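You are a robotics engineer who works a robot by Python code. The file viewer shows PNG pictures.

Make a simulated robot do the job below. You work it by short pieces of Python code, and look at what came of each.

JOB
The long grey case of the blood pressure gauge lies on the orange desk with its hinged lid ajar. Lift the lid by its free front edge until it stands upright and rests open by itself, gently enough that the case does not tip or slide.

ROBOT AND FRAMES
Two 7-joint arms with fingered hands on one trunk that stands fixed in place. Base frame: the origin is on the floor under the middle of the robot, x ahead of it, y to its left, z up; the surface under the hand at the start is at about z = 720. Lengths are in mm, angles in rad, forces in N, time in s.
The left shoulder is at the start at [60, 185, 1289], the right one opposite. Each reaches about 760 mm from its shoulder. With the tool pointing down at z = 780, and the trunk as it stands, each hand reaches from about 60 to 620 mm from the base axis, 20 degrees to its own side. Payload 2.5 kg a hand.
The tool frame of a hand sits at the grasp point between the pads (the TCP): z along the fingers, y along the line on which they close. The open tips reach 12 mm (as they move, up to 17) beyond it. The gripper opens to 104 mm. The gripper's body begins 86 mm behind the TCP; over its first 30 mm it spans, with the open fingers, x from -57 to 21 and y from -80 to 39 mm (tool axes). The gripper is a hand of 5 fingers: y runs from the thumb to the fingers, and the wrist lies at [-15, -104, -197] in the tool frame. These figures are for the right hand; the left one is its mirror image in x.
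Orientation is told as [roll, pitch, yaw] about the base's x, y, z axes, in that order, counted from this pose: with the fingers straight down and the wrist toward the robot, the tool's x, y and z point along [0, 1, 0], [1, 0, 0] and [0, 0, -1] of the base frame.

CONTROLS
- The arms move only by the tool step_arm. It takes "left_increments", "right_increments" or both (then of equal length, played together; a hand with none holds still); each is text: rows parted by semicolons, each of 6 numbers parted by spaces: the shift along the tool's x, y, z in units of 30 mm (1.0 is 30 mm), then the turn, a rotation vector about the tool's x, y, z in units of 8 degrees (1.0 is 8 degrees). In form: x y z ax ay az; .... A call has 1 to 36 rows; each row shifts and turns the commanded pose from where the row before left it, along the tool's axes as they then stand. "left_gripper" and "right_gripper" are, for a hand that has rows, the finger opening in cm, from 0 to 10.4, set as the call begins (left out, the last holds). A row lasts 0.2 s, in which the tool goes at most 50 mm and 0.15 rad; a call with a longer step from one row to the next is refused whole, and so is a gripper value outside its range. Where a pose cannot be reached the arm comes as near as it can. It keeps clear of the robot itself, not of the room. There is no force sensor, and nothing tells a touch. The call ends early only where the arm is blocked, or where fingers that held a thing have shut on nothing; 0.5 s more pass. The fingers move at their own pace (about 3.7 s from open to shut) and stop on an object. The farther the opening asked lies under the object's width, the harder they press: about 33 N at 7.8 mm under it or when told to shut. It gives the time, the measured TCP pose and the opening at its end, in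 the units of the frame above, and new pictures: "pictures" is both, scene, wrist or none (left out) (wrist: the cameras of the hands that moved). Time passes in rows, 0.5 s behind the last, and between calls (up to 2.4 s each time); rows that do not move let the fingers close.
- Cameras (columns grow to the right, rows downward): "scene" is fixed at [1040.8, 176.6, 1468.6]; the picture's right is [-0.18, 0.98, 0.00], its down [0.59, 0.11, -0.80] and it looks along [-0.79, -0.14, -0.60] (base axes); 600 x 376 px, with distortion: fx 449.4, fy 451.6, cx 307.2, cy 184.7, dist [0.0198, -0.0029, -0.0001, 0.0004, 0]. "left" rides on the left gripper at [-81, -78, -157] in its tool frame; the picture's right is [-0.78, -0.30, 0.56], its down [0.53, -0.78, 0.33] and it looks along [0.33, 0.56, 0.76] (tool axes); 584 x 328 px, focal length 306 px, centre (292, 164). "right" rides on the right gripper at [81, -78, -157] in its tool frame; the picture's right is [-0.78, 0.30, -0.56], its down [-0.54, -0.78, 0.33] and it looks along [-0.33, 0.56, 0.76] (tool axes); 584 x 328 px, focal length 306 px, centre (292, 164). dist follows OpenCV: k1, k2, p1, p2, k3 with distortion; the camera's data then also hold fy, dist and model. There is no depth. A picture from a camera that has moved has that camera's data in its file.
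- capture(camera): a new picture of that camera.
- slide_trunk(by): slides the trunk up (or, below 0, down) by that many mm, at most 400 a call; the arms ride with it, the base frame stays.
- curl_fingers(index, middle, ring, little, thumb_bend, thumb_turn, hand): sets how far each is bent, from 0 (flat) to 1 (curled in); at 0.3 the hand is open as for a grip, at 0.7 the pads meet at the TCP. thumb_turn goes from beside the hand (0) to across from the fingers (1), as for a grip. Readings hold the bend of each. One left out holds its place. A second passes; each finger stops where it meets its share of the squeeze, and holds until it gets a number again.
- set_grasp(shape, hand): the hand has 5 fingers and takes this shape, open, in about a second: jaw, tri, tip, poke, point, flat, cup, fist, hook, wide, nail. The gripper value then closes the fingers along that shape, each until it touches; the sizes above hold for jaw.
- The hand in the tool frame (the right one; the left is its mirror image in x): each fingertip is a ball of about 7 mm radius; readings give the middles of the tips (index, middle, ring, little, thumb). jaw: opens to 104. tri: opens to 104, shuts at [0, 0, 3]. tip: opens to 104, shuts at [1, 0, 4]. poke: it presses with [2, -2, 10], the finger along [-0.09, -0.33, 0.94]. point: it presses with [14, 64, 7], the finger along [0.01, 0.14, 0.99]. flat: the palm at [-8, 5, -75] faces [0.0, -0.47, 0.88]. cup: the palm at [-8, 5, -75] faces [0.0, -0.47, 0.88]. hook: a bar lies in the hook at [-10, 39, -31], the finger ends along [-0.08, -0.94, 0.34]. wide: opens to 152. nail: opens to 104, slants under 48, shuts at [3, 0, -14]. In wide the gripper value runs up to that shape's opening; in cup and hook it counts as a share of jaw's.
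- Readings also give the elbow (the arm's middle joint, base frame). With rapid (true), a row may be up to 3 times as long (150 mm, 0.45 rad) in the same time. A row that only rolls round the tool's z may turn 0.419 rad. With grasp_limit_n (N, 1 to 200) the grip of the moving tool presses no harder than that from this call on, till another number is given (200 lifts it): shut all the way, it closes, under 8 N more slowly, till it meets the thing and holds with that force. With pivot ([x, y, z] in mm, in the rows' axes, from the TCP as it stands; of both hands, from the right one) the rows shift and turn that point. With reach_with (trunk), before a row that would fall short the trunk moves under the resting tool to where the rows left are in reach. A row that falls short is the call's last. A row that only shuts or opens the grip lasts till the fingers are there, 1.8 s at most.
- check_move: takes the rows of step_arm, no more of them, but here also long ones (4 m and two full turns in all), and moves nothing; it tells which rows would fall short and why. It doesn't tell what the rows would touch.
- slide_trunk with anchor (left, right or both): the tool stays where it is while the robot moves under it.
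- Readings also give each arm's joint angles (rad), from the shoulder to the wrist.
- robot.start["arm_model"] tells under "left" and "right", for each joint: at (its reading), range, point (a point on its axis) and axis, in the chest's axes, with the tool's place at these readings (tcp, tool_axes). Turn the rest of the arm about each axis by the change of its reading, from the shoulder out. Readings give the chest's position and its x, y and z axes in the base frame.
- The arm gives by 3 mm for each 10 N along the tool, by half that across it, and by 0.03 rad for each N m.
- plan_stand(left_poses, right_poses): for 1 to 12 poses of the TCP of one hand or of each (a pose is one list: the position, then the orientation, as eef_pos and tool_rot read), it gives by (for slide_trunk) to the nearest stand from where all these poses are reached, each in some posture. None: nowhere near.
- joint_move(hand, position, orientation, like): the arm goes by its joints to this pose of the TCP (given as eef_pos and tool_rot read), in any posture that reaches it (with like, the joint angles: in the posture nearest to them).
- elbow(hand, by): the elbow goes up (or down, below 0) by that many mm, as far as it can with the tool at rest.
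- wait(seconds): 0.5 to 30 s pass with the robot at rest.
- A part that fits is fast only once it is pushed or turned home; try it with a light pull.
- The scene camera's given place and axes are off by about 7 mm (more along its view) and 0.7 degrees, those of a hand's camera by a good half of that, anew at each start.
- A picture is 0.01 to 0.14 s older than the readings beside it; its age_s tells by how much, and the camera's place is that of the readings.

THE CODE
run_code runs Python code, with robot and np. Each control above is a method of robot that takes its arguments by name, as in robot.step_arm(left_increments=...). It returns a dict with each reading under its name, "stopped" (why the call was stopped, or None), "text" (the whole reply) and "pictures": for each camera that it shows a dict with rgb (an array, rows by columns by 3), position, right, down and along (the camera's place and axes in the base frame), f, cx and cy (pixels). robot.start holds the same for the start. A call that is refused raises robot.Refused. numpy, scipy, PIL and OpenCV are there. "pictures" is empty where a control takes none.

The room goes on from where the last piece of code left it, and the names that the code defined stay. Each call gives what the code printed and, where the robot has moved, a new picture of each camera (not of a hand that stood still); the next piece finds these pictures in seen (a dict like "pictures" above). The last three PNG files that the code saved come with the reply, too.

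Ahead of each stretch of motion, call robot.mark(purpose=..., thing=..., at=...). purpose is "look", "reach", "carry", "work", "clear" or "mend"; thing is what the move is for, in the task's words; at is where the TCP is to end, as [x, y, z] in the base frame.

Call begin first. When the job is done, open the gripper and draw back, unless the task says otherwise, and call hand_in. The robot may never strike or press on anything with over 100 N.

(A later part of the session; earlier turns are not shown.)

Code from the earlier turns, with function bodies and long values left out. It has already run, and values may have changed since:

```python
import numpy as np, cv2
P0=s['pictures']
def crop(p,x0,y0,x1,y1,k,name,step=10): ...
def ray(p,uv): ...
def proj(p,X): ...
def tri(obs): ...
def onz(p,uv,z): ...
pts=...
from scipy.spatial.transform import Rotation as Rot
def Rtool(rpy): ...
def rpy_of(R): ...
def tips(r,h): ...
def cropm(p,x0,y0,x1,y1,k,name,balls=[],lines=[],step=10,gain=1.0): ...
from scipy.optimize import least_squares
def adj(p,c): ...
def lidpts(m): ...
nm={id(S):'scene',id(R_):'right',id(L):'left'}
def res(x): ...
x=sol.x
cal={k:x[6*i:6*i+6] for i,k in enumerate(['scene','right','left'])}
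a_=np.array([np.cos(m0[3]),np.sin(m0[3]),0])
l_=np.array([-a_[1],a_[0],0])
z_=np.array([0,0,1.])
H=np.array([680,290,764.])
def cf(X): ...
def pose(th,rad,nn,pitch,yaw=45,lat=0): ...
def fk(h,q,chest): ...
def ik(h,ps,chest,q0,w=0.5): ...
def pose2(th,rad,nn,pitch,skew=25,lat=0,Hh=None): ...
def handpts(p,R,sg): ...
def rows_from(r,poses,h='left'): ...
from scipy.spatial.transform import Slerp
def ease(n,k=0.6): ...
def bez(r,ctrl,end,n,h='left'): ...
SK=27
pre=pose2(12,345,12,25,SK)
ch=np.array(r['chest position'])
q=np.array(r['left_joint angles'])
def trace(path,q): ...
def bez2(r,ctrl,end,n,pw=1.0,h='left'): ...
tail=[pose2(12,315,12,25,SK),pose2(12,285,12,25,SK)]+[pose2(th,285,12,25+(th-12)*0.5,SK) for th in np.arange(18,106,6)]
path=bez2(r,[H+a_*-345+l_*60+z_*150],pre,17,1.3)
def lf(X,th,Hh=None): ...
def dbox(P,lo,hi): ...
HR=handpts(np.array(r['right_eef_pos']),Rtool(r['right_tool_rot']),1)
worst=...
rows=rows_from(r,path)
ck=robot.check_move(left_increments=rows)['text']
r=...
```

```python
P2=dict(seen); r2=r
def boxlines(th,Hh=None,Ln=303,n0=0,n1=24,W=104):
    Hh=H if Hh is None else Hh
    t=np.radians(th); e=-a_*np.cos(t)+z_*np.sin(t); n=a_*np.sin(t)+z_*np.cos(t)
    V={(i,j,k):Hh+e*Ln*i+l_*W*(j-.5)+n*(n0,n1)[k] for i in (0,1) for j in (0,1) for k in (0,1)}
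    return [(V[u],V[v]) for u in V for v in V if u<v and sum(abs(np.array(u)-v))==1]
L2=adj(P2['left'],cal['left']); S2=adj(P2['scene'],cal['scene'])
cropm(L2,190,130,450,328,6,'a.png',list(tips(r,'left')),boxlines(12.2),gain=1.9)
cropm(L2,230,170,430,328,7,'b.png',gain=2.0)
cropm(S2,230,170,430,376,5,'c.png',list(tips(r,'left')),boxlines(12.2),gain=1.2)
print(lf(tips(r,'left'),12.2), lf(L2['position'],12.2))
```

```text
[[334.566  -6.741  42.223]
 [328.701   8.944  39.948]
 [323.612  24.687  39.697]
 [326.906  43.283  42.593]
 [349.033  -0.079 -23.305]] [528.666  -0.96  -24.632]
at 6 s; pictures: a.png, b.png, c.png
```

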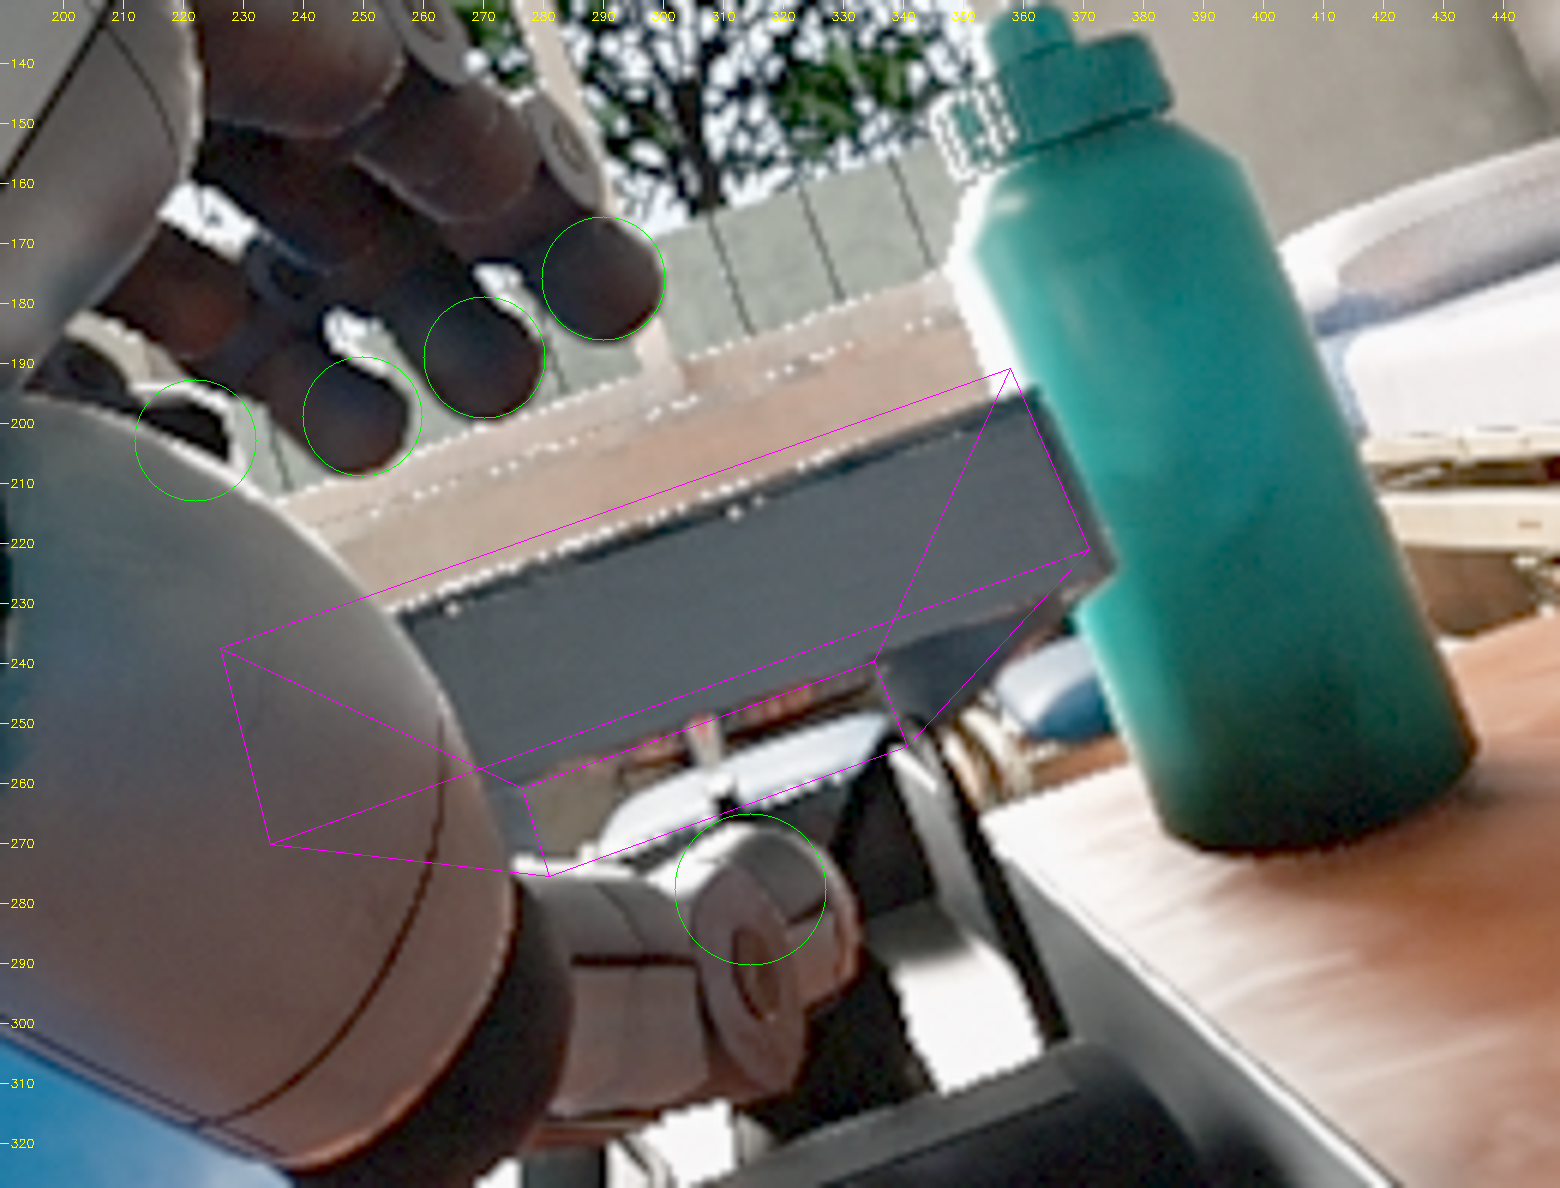

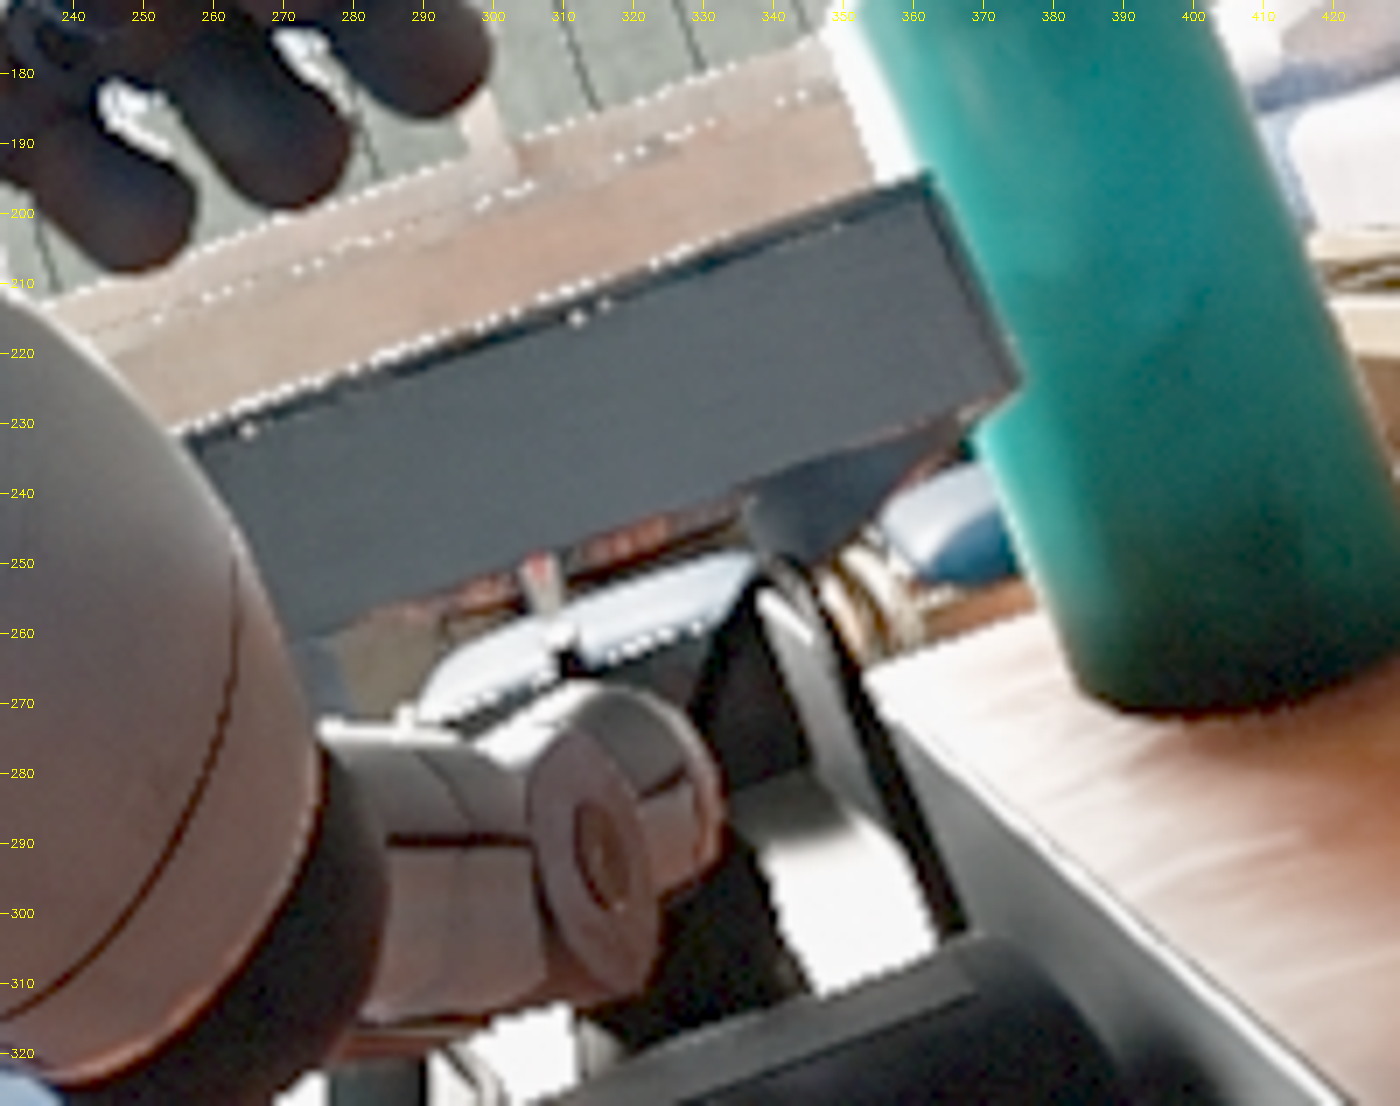

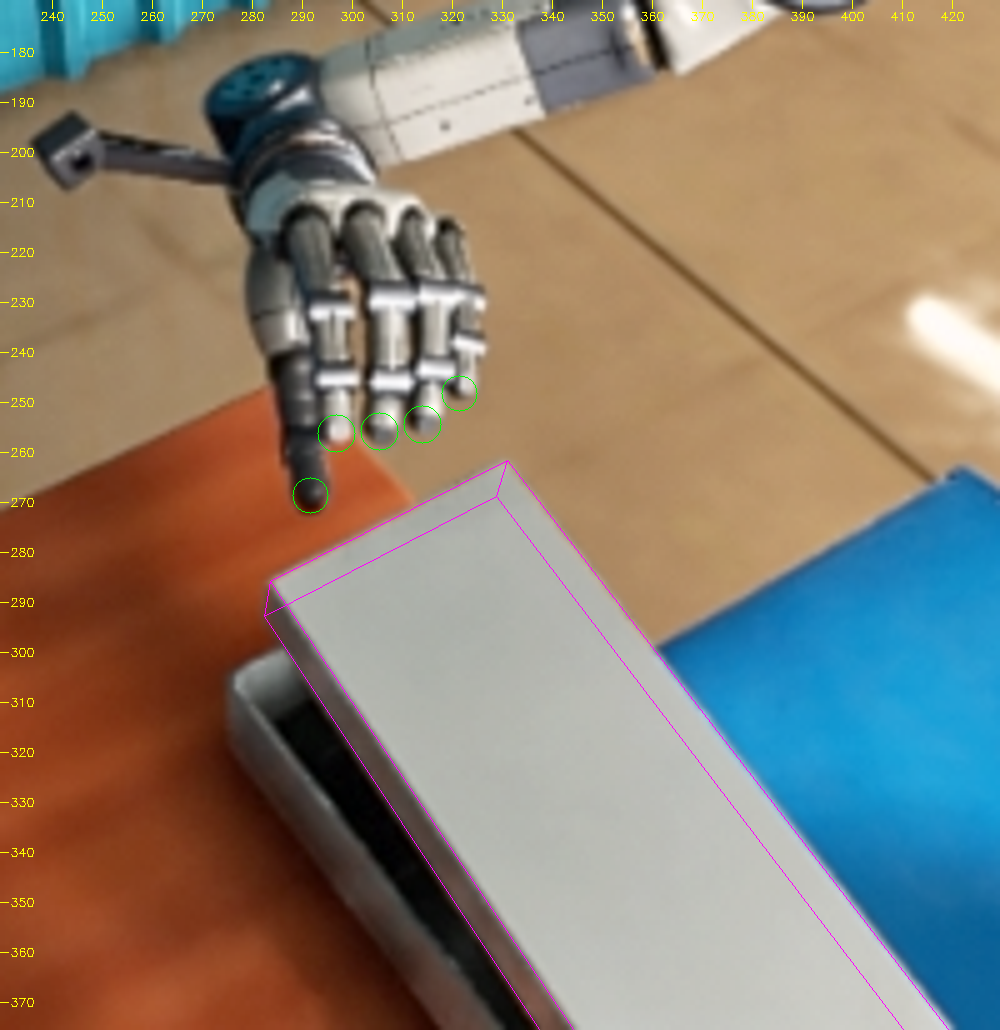

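```python
known2=[('left',P2,tips(r2,'left')[i],uv) for i,uv in enumerate([(289.8,176.3),(270,189.3),(248.5,199)])]
known2+=[('scene',P2,tips(r2,'left')[i],uv) for i,uv in enumerate([(297.3,255.7),(305.8,255.7),(314.5,253.8),(322,246.8),(291.7,268.3)])]
obs2=[('FR','left',P2,(363,194.3),0.6),('lidlowFR','left',P2,(375.7,224.5),0.6)]
def linedist(p,A,B,uv):
    a,b=proj(p,A),proj(p,B); d=(b-a)/np.linalg.norm(b-a); w=np.array(uv)-a; return d[0]*w[1]-d[1]*w[0]
def res2(x):
    r_=list(res(x[:30])); cl={k:x[6*i:6*i+6] for i,k in enumerate(['scene','right','left'])}
    r_+=list(x[30:36]/[1,1,1,.003,.003,.003])
    cam=lambda c,P: adj(P[c],cl[c]); Lx=adj(cam('left',P2),x[30:36])
    for c,P,Xk,uv in known2: r_+=list((proj(cam(c,P),Xk)-uv)/1.2)
    lp=lidpts(x[18:26])
    for k,c,P,uv,sg in obs2: r_+=list((proj(Lx,lp[k])-uv)/sg)
    r_.append(linedist(Lx,lp['FR'],lp['FL'],(256,231.5))/0.7)
    r_.append(linedist(Lx,lp['lidlowFR'],lp['lidlowFL'],(274,261))/0.8)
    lowBR=lp['BR']+lp['lidlowFR']-lp['FR']
    r_+=list((proj(Lx,lowBR)-(342.5,253))/2.0)
    r_+=list((proj(Lx,x[27:30])-(360,130.5))/1.2)
    return np.array(r_)
sol2=least_squares(res2,np.r_[x,np.zeros(6)],x_scale='jac'); x2=sol2.x
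print(x2[:18].reshape(3,6)); print(x2[18:]); print(np.sqrt(np.diag(np.linalg.inv(sol2.jac.T@sol2.jac)))[18:30]); print(sol2.cost*2,len(sol2.fun),np.round(sol2.fun[-12:],1))
cal={k:x2[6*i:6*i+6] for i,k in enumerate(['scene','right','left'])}
lp=lidpts(x2[18:26])
for k,v in lp.items(): print(k,cf(v))
print('rear low',(lp['BR']+lp['BL'])/2+lp['lidlowFR']-lp['FR'])
C={k:adj(P0[k],cal[k]) for k in cal}
for k in ['baseFR','baseFL']: print(k,cf(tri([(C[nm[id(p)]],uv) for p,uv in pts[k]])[0]))
```

```text
[[-0.489 -5.418 13.885 -0.001  0.007 -0.013]
 [-3.098  2.288  0.578 -0.002 -0.    -0.006]
 [-0.319 -1.326  7.114  0.001 -0.     0.   ]]
[474.429  83.743 849.081   0.784   0.209 104.523 302.03   23.89  722.863
 768.191 168.582 945.274  -0.764  -0.317   0.196  -0.     -0.003  -0.001]
[1.19  0.851 1.137 0.004 0.009 0.659 2.465 0.504 3.6   2.052 1.423 2.59 ]
30.134447275122067 121 [ 0.1 -0.5 -0.7 -0.4  0.4 -0.2  0.3 -0.  -0.1  0.8 -0.6  0.3]
FR [-291.159  -53.283   85.081]
FL [-291.251   51.24    85.081]
BR [  4.303 -53.022  22.438]
BL [ 4.21  51.501 22.438]
lidlowFR [-296.114  -53.288   61.71 ]
lidlowFL [-296.206   51.235   61.71 ]
rear low [680.045 288.965 763.067]
baseFR [-326.805  -52.195   -2.593]
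baseFL [-326.622   51.412   -2.468]
at 6 s; pictures: none, as the robot has not moved
```

```python
H=np.array([680.,289.,763.]); LAT=13
pit=lambda th: 25+(th-12)*0.55
path=[pose2(12,rd,nn,25,SK,lt) for rd,nn,lt in [(335,14,4),(320,15,9),(304,15,12),(291,15,LAT),(284,16,LAT)]]
for th in [12.8,13.8,15,16.6,18.8,21.6,25,28.6,32.2,35.8,39.4,43,46.4,49.2,51,52]:
    path.append(pose2(th,283,15,pit(th),SK,LAT))
rows=rows_from(r,path); ck=robot.check_move(left_increments=rows)['text']; print(ck)
if ck.startswith('every'):
    robot.mark(purpose='work',thing='lid of the blood pressure gauge case, by its free front edge',at=[float(v) for v in path[-1][:3]])
    r=robot.step_arm(left_increments=rows,left_gripper=4.4); print(r['text'])
```

```text
rows 21 max step [17.803  0.035]
every row is in reach
left fingertips at the last pose, as now bent (base frame): [[578.0, 195.0, 1017.0], [571.0, 209.0, 1012.0], [562.0, 223.0, 1009.0], [548.0, 236.0, 1014.0], [540.0, 165.0, 970.0]]
clock: 10.4
left_eef_pos: [555.1, 180.2, 995.3]
left_tool_rot: [-0.471, -0.75, 0.785]
left_gripper_width: 43.3
left_shape: jaw
left_bend: [0.53, 0.53, 0.53, 0.53, 0.53, 1.0]
left_fingertips: [[-6.1, 29.1, 3.7], [10.4, 29.4, 3.7], [26.6, 30.4, -0.2], [41.8, 32.3, -12.1], [-0.2, -30.2, 3.4]]
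left_joint angles: [0.639, 0.639, -0.96, 1.991, -0.539, -1.482, 1.681]
left_elbow: [204.4, 334.5, 1005.4]
right_eef_pos: [436.9, -71.6, 1131.6]
right_tool_rot: [0.001, 0.0, 0.001]
right_gripper_width: 103.6
right_shape: jaw
right_bend: [0.3, 0.3, 0.3, 0.3, 0.3, 0.97]
right_fingertips: [[6.0, 58.7, 3.5], [-10.0, 58.6, 3.9], [-27.6, 59.3, -0.8], [-42.6, 57.2, -18.7], [1.0, -58.5, 2.0]]
right_joint angles: [1.62, 0.548, -1.033, 1.97, 1.161, -1.923, 1.211]
right_elbow: [299.4, -309.9, 1198.0]
left joints allow a turn about the tool's z of: [1.92, -1.745]
trunk travel left (down, up): [-574.0, 366.0]
chest position: [1.2, 0.4, 1179.4]
chest axes: [[1.0, 0.0, 0.0], [0.0, 1.0, 0.0001], [0.0, -0.0001, 1.0]]
at 10 s; pictures: scene, left
```

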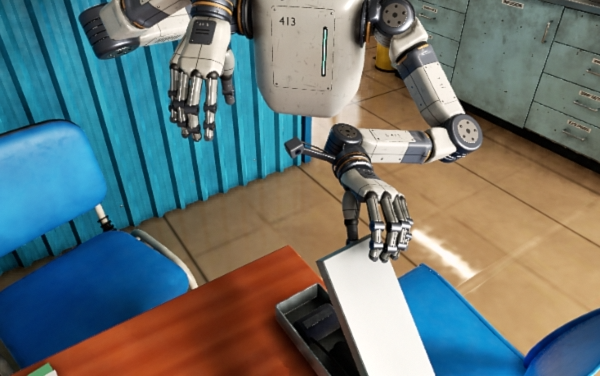

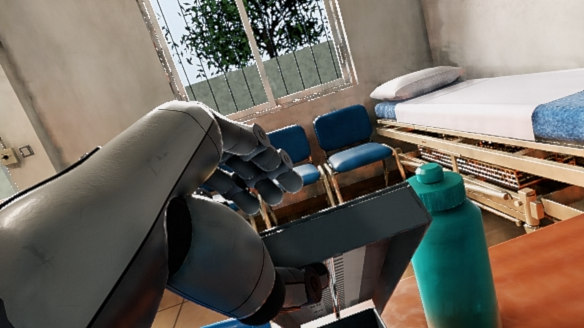

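```python
P3=dict(seen); r3=r
P3['right']=robot.capture(camera='right')['pictures']['right']
L3=adj(P3['left'],cal['left']); S3=adj(P3['scene'],cal['scene']); R3=adj(P3['right'],cal['right'])
cropm(L3,220,130,470,328,6,'a.png',list(tips(r,'left')),boxlines(50.3,Ln=302),gain=1.9)
cropm(S3,260,200,450,376,6,'c.png',list(tips(r,'left')),boxlines(50.3,Ln=302),gain=1.2)
base=[(H+a_*u[0]+l_*u[1]-z_*1.5,H+a_*v[0]+l_*v[1]-z_*1.5) for u,v in [((-326,-52),(-326,52)),((-326,-52),(24,-52)),((-326,52),(24,52)),((24,-52),(24,52))]]
cropm(R3,0,0,584,328,3,'b.png',[],base,step=40,gain=1.3)
print(lf(tips(r,'left'),50.3))
```

```text
[[285.428   3.997  50.317]
 [277.983  18.708  51.027]
 [274.186  34.918  52.229]
 [278.012  53.862  53.893]
 [279.642   9.33   -8.755]]
at 10 s; pictures: a.png, c.png, b.png
```

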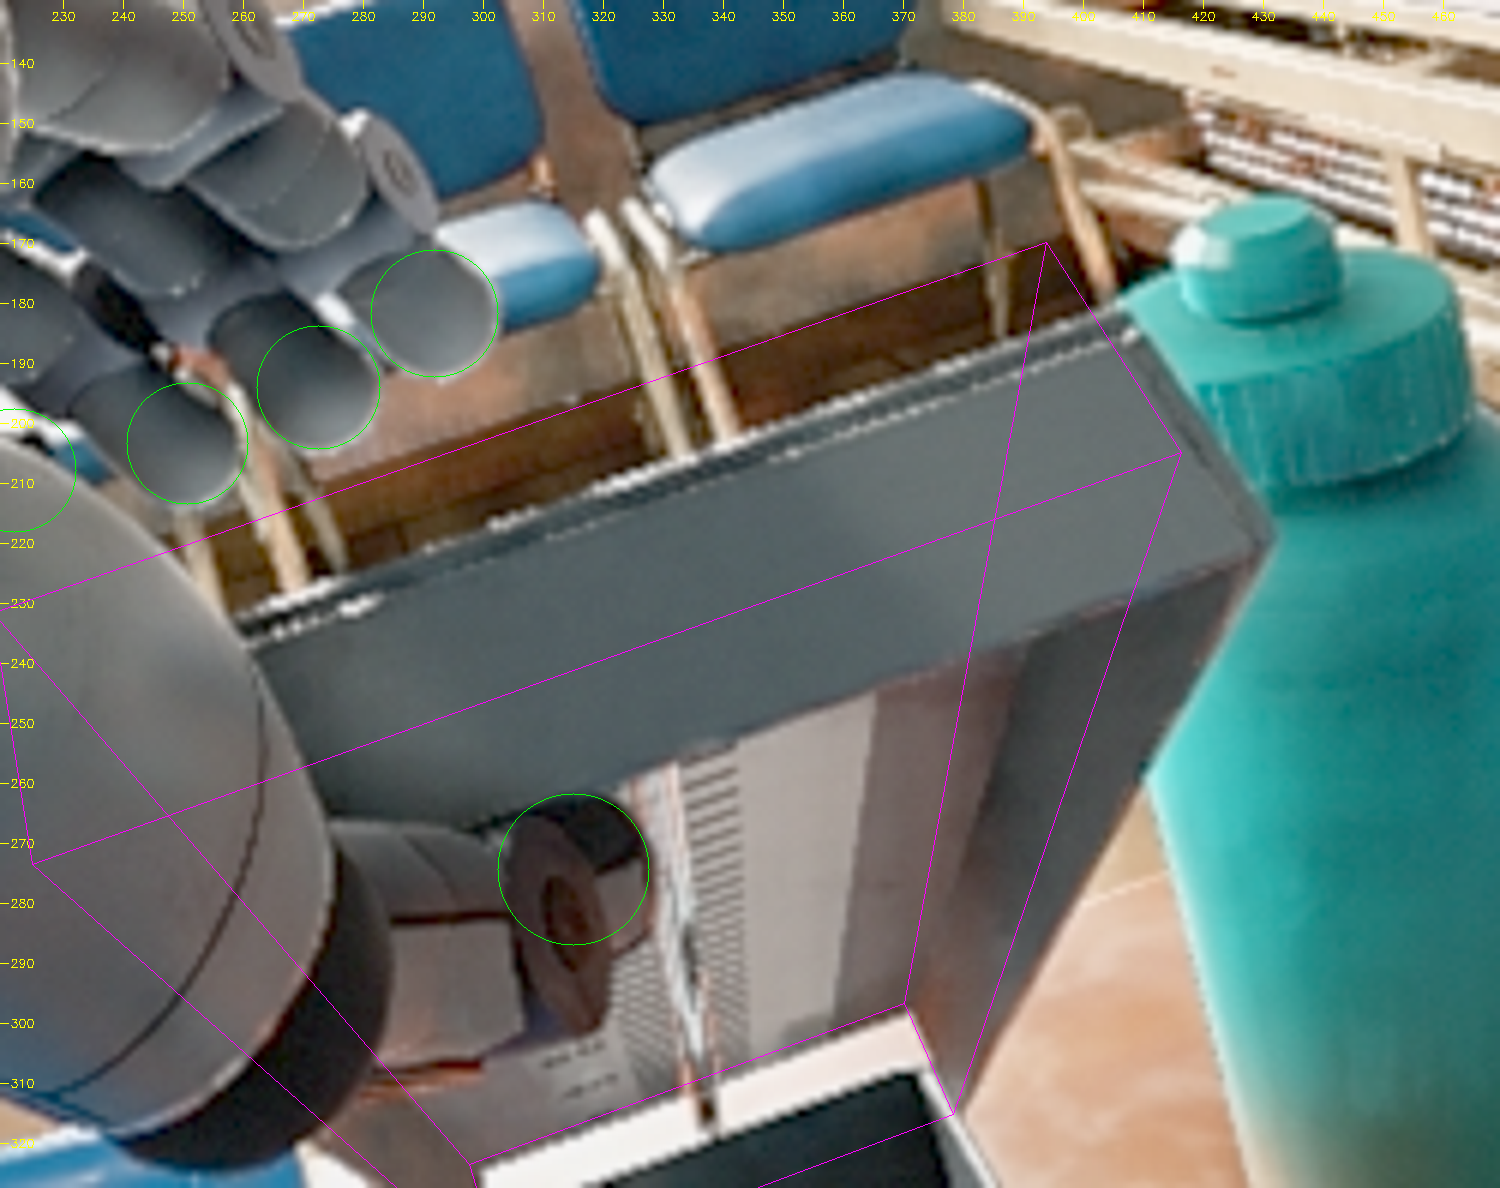

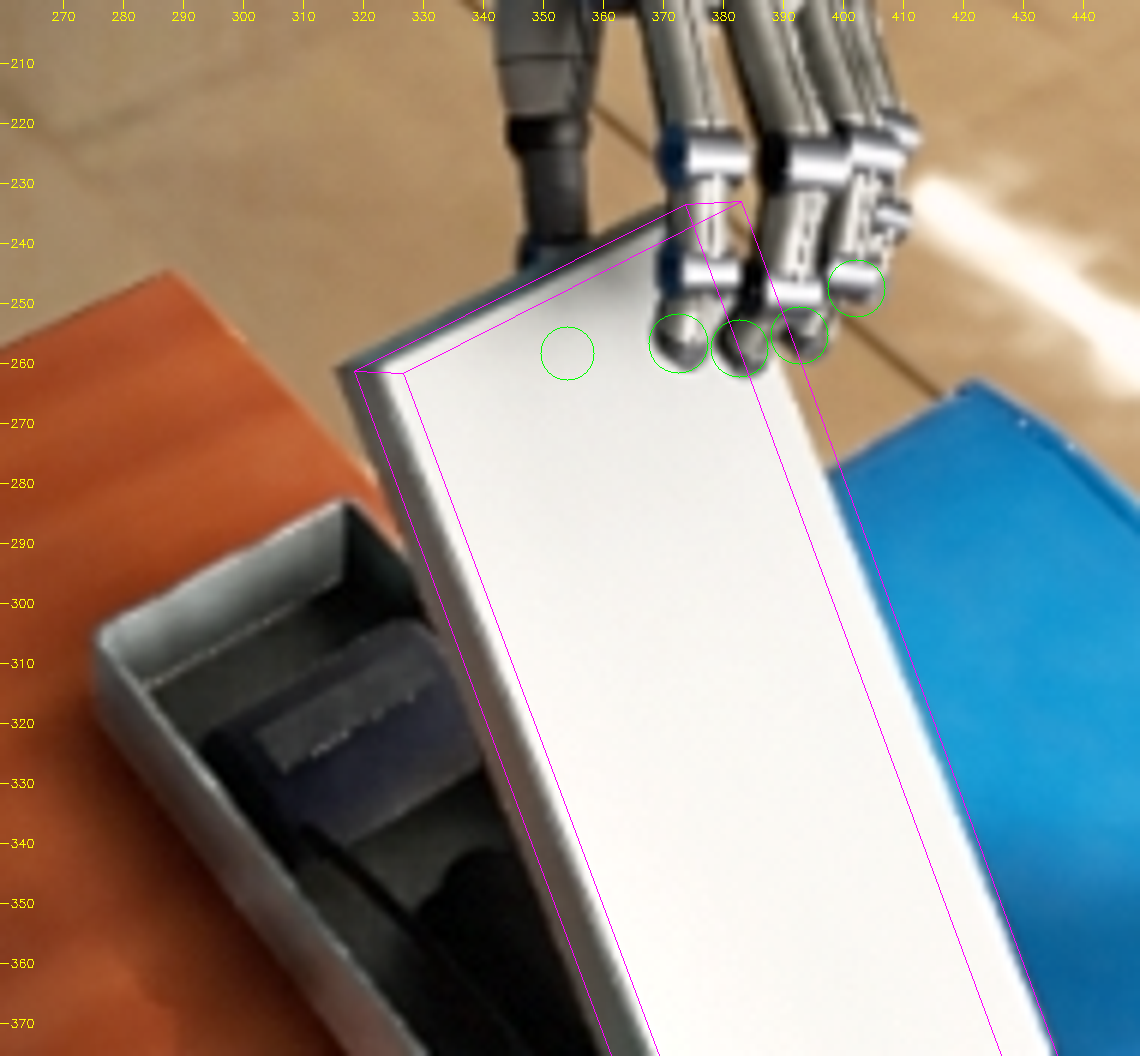

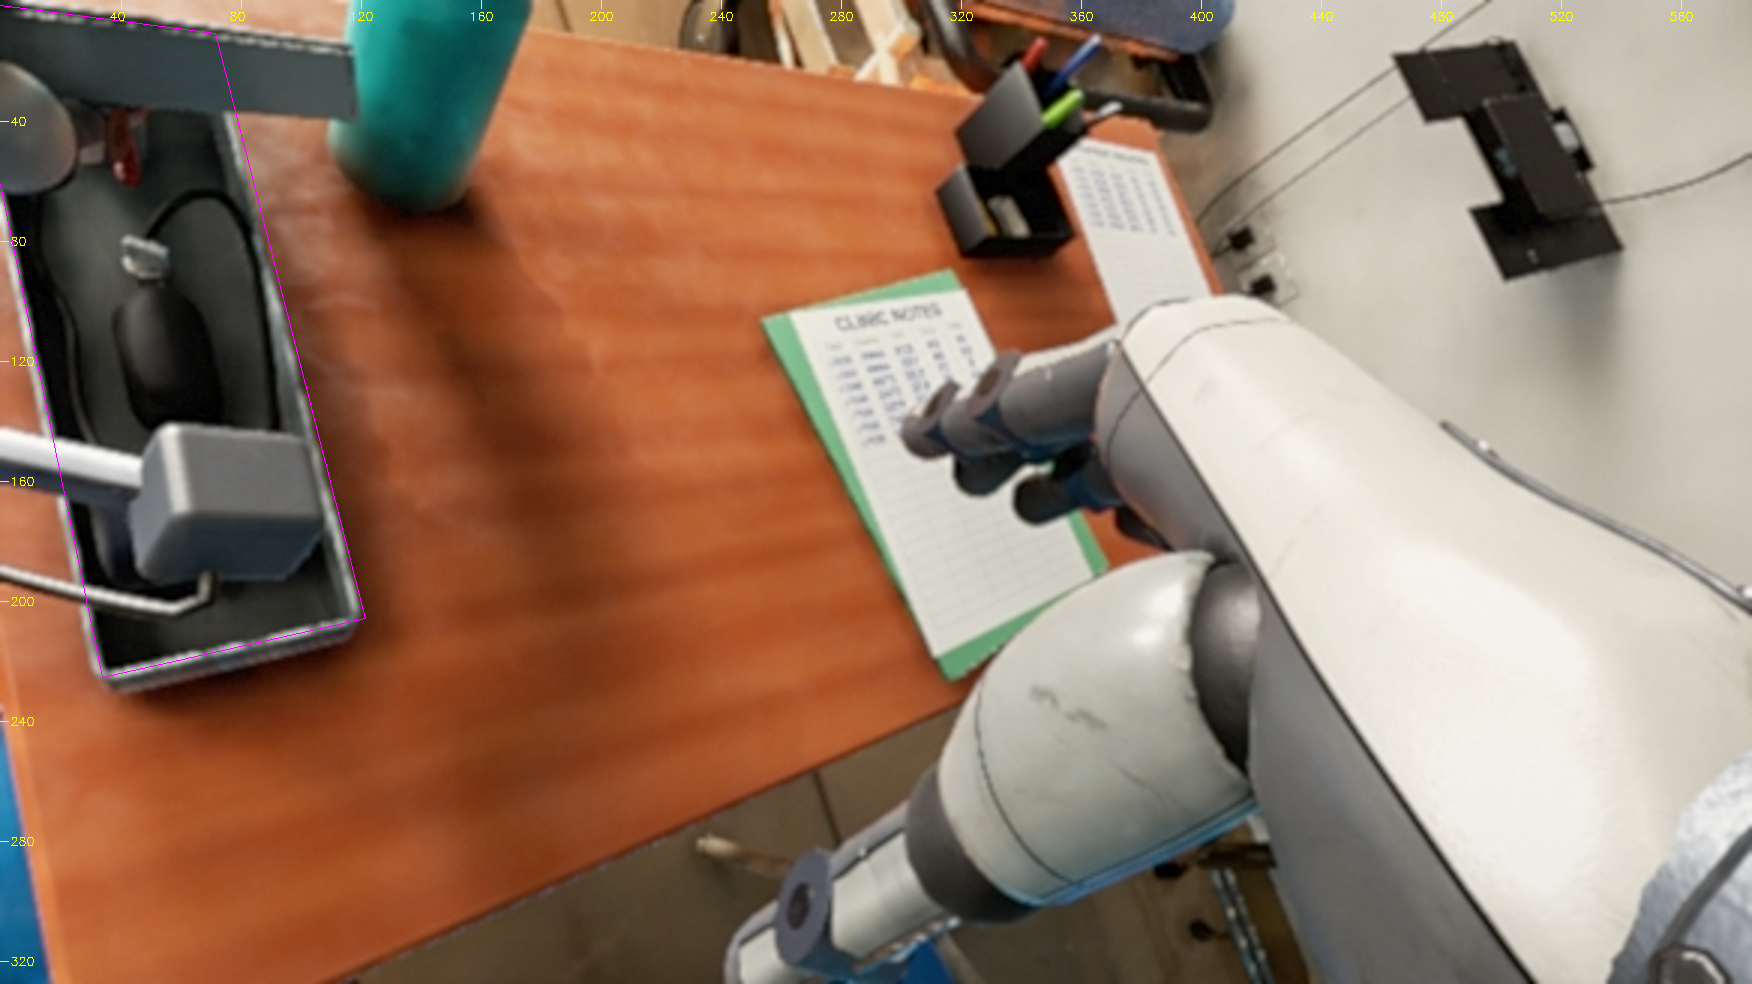

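```python
def ang(X,n0):
    c=cf(X); rr=np.hypot(c[0],c[2]); return 'angle %.1f  len %.1f  lat %.1f'%(np.degrees(np.arctan2(c[2],-c[0])-np.arcsin(n0/rr)),np.sqrt(rr*rr-n0*n0),c[1])
Xt,e=tri([(L3,(407,181)),(S3,(323,261)),(R3,(117.5,14.5))]); print(ang(Xt,24),e)
Xb,e=tri([(L3,(432.3,218.7)),(S3,(315.3,261)),(R3,(119,38.5))]); print(ang(Xb,0),e)
print(lf(tips(r,'left'),48.5))
```

```text
angle 48.3  len 302.6  lat -52.4 [array([-2.8,  1.8]), array([-0.5, -0.2]), array([ 1.4, -0.2])]
angle 48.5  len 302.8  lat -52.5 [array([-4.7,  0.9]), array([-0.2, -0.1]), array([2.1, 0.6])]
[[283.706   3.997  59.257]
 [276.243  18.708  59.734]
 [272.41   34.918  60.815]
 [276.182  53.862  62.599]
 [279.779   9.33    0.033]]
at 10 s; pictures: none, as the robot has not moved
```

```python
pit2=lambda th: 47+(th-52)*(73-47)/38
path=[]
for th in [53,55,58,61.5,65,68.5,72,75.3,78.3,81,83.3,85.3,87,88.3,89.3,90]:
    u=(th-52)/38; path.append(pose2(th,283+6*u,15,pit2(th),SK,LAT+3*u))
ext=[pose2(th,289,15,73,SK,16) for th in (94,98,102,105)]+[pose2(105,335,15,73,SK,16)]
print(robot.check_move(left_increments=rows_from(r,path+ext))['text'])
rows=rows_from(r,path); ck=robot.check_move(left_increments=rows)['text']; print(ck)
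if ck.startswith('every'):
    robot.mark(purpose='work',thing='lid of the blood pressure gauge case, by its free front edge',at=[float(v) for v in path[-1][:3]])
    r=robot.step_arm(left_increments=rows,left_gripper=2.8); print(r['text'])
```

```text
rows 21 max step [46.     0.042]
every row is in reach
left fingertips at the last pose, as now bent (base frame): [[766.0, 388.0, 1090.0], [757.0, 401.0, 1083.0], [747.0, 414.0, 1080.0], [735.0, 428.0, 1084.0], [722.0, 353.0, 1071.0]]
rows 16 max step [17.467  0.042]
every row is in reach
left fingertips at the last pose, as now bent (base frame): [[705.0, 328.0, 1060.0], [696.0, 340.0, 1052.0], [686.0, 353.0, 1049.0], [673.0, 367.0, 1053.0], [661.0, 292.0, 1041.0]]
clock: 14.1
left_eef_pos: [680.9, 311.7, 1051.3]
left_tool_rot: [-0.471, -0.298, 0.779]
left_gripper_width: 27.7
left_shape: jaw
left_bend: [0.59, 0.59, 0.59, 0.59, 0.6, 1.0]
left_fingertips: [[-5.7, 20.5, 3.6], [10.9, 20.8, 4.5], [26.9, 21.4, 0.1], [43.3, 24.2, -12.4], [0.5, -22.6, 3.4]]
left_joint angles: [1.091, 0.649, -0.654, 1.262, 0.36, -1.126, 1.192]
left_elbow: [263.6, 339.3, 1089.2]
right_eef_pos: [436.9, -71.5, 1131.6]
right_tool_rot: [0.001, 0.0, 0.001]
right_gripper_width: 103.6
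right_shape: jaw
right_bend: [0.3, 0.3, 0.3, 0.3, 0.3, 0.97]
right_fingertips: [[6.0, 58.7, 3.5], [-10.0, 58.6, 3.9], [-27.6, 59.3, -0.8], [-42.6, 57.2, -18.7], [1.0, -58.5, 2.0]]
right_joint angles: [1.62, 0.548, -1.033, 1.97, 1.161, -1.923, 1.211]
right_elbow: [299.4, -309.9, 1198.0]
left joints allow a turn about the tool's z of: [0.873, -1.047]
trunk travel left (down, up): [-574.0, 366.0]
chest position: [1.2, 0.4, 1179.1]
chest axes: [[1.0, 0.0, 0.0], [0.0, 1.0, 0.0001], [0.0, -0.0001, 1.0]]
at 14 s; pictures: scene, left
```

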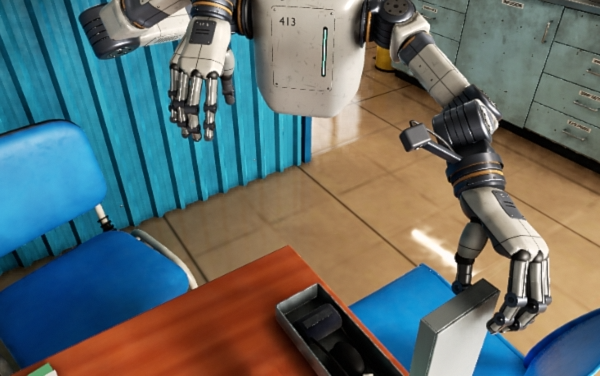

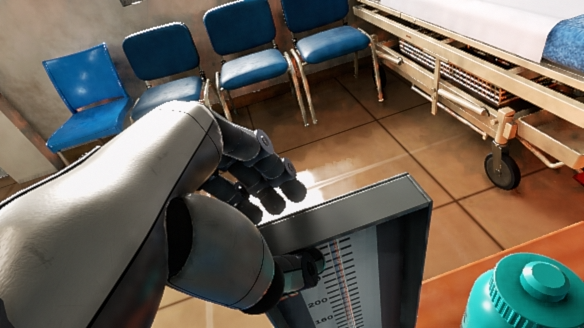

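```python
P4=dict(seen); r4=r
P4['right']=robot.capture(camera='right')['pictures']['right']
L4=adj(P4['left'],cal['left']); S4=adj(P4['scene'],cal['scene']); R4=adj(P4['right'],cal['right'])
cropm(L4,220,130,470,328,6,'a.png',list(tips(r,'left')),boxlines(87.5,Ln=302.5),gain=1.9)
cropm(S4,260,220,560,376,5,'c.png',list(tips(r,'left')),boxlines(87.5,Ln=302.5)+base,gain=1.2)
cropm(R4,0,0,292,250,4,'b.png',[],base+boxlines(87.5,Ln=302.5),step=40,gain=1.3)
print(lf(tips(r,'left'),87.5))
```

```text
[[291.857   8.643  49.185]
 [283.863  23.014  51.638]
 [280.779  39.261  53.133]
 [285.058  59.54   55.005]
 [278.46   14.442   8.161]]
at 14 s; pictures: a.png, c.png, b.png
```

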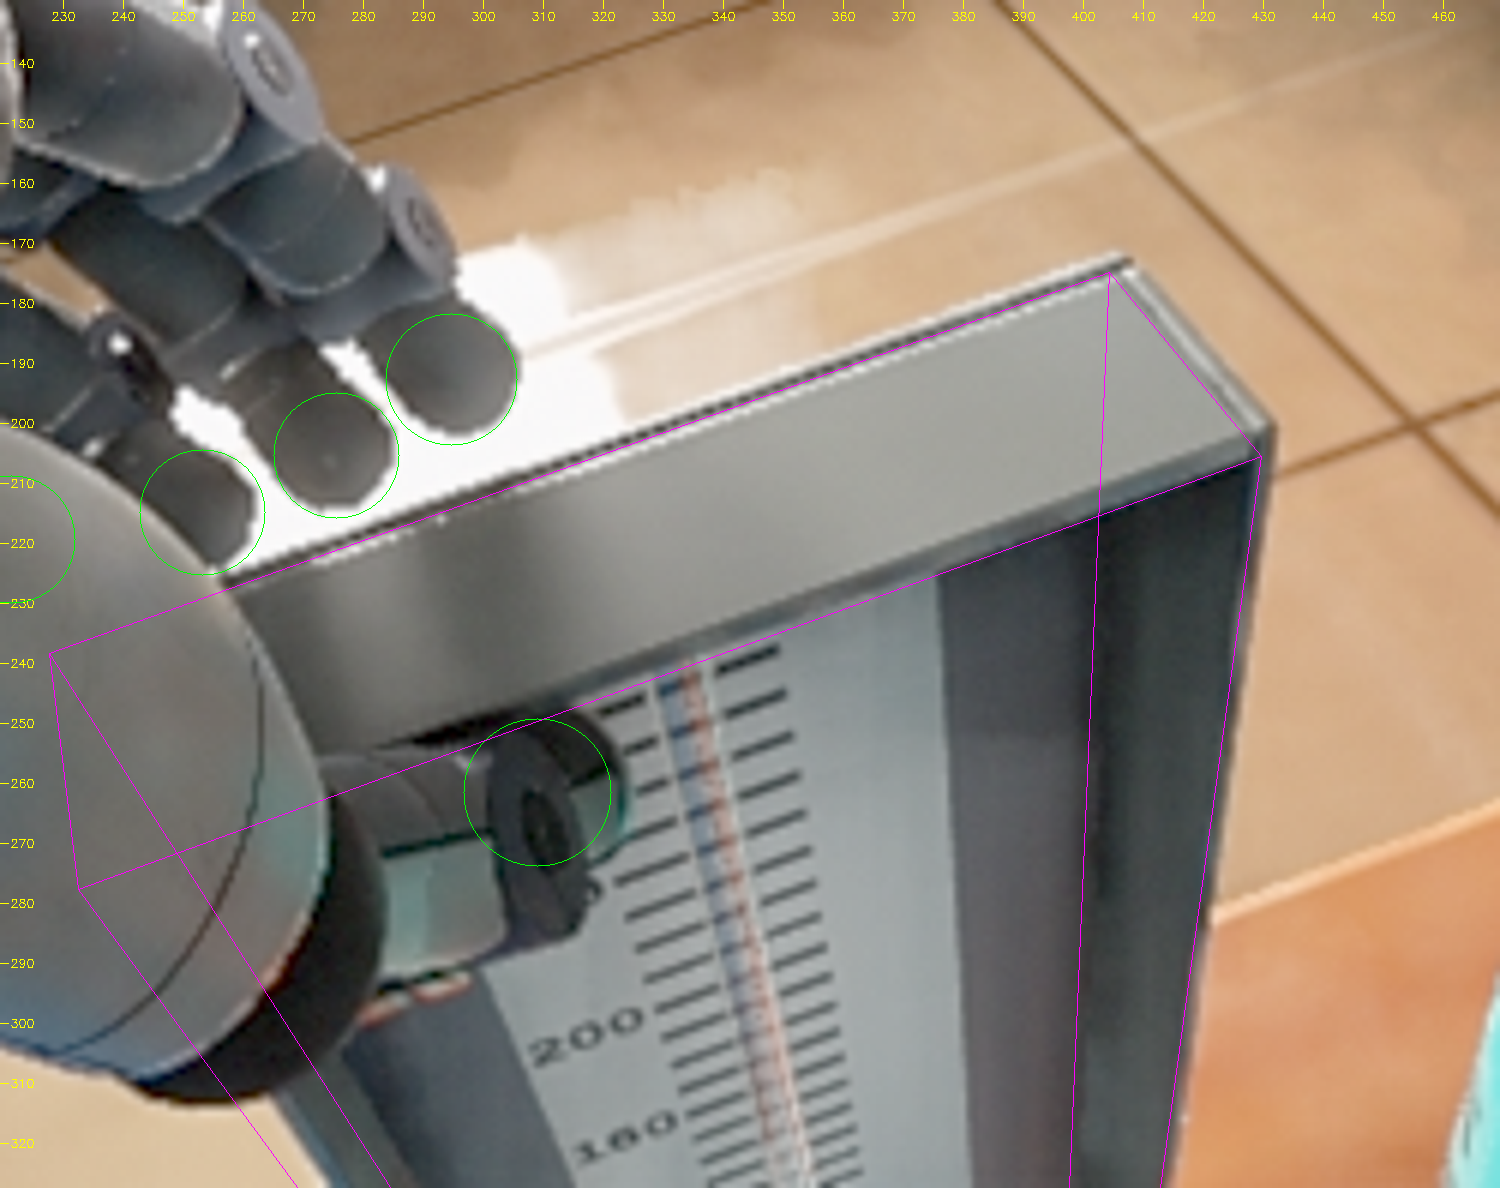

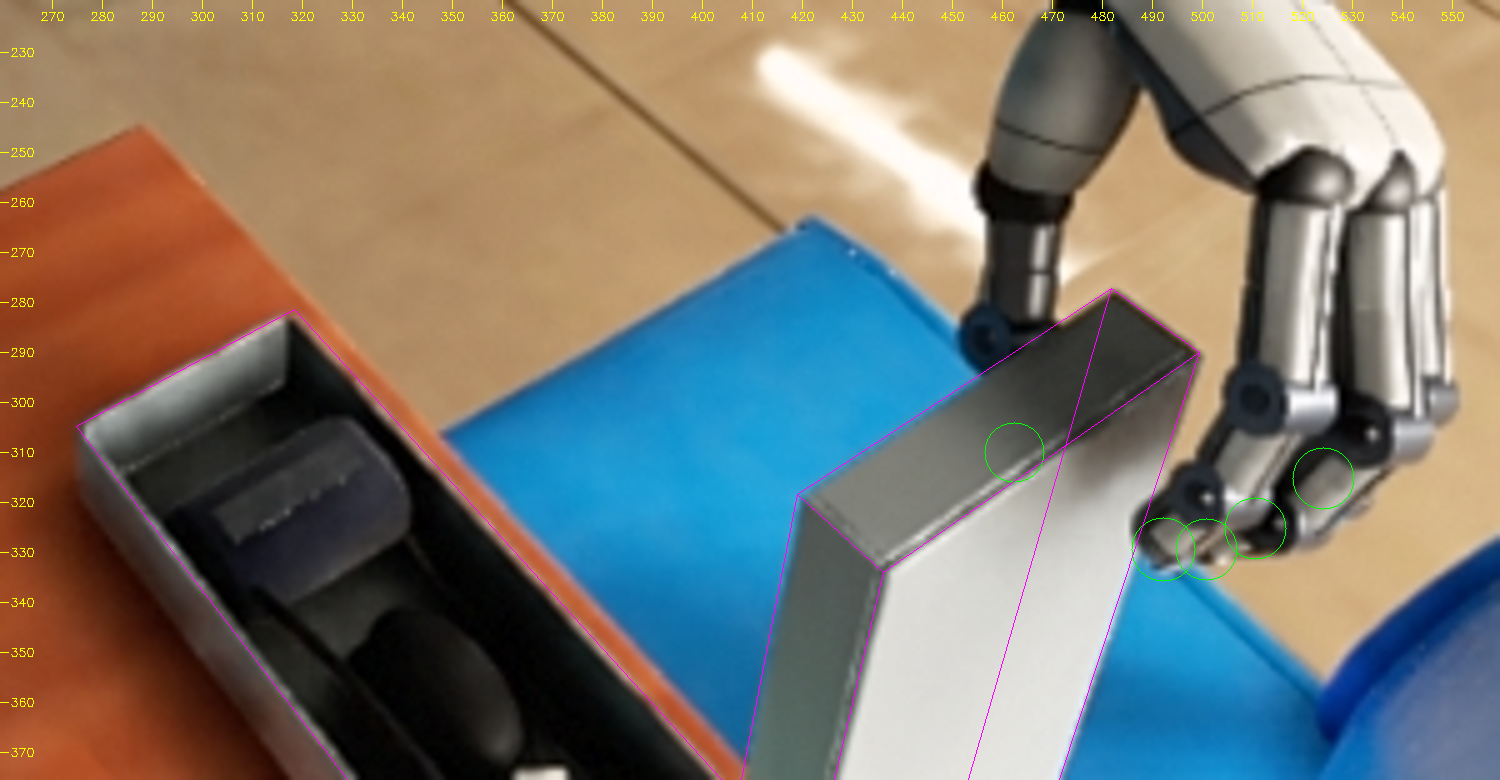

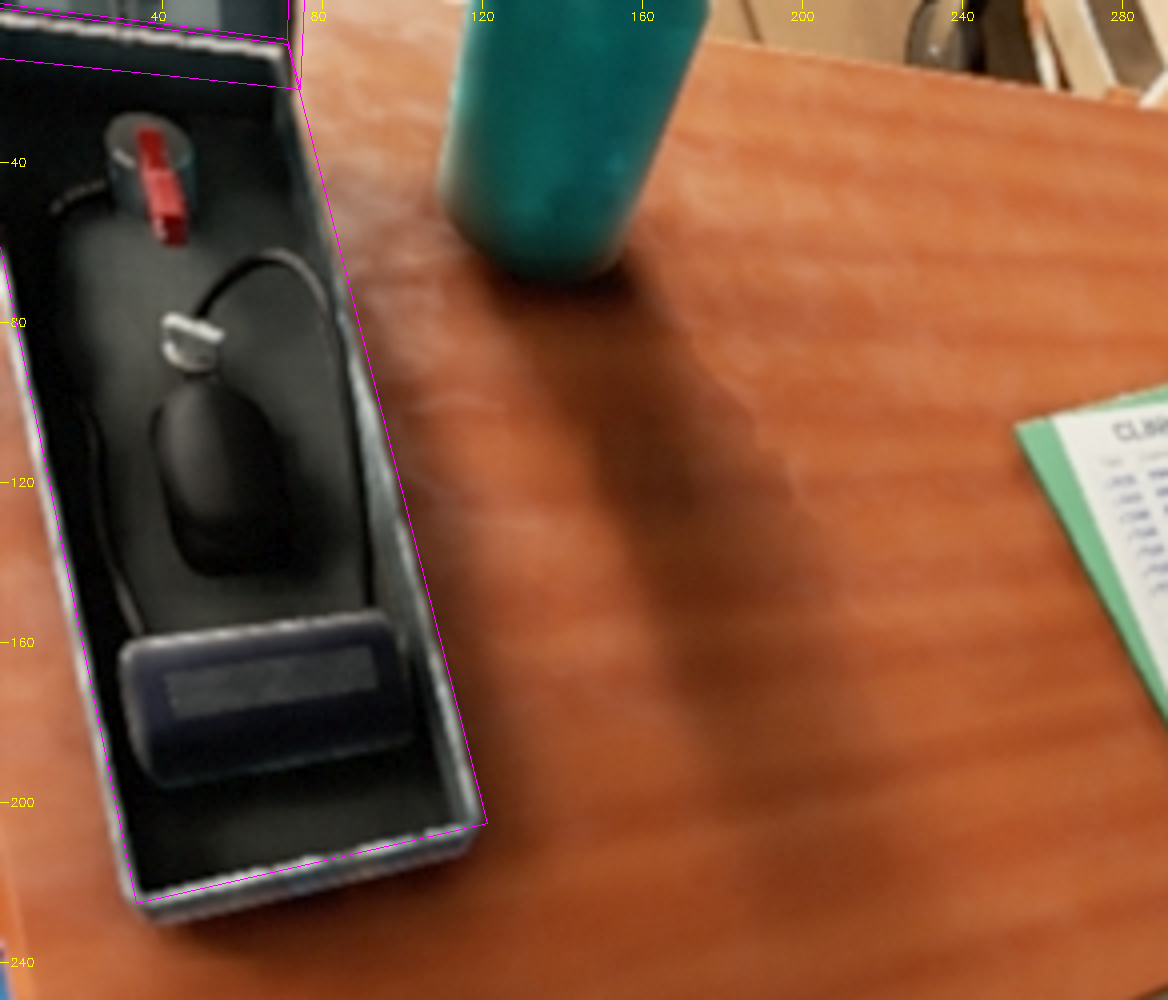

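```python
path=[pose2(th,289,15,73+(th-90)*0.6,SK,16) for th in (90.5,91.3,92.2,93,93.5)]
robot.mark(purpose='work',thing='lid of the blood pressure gauge case, by its free front edge',at=[float(v) for v in path[-1][:3]])
r=robot.step_arm(left_increments=rows_from(r,path),pictures='both'); print(r['stopped'],r['left_eef_pos'],r['left_tool_rot'],r['left_fingertips'])
P5=r['pictures']; r5=r
L5=adj(P5['left'],cal['left']); S5=adj(P5['scene'],cal['scene'])
cropm(L5,220,130,470,328,5,'a.png',list(tips(r,'left')),boxlines(91,Ln=302.5),gain=1.9)
cropm(S5,260,220,580,376,5,'c.png',list(tips(r,'left')),boxlines(91,Ln=302.5)+base,gain=1.2)
```

```text
rows 5 max step [4.546 0.009]
None [691.7, 323.4, 1051.4] [-0.476, -0.261, 0.783] [[-5.7, 20.5, 3.6], [10.9, 20.8, 4.5], [26.9, 21.4, 0.1], [43.3, 24.2, -12.4], [-0.3, -25.2, 3.7]]
at 15 s; pictures: scene, left, a.png, c.png
```

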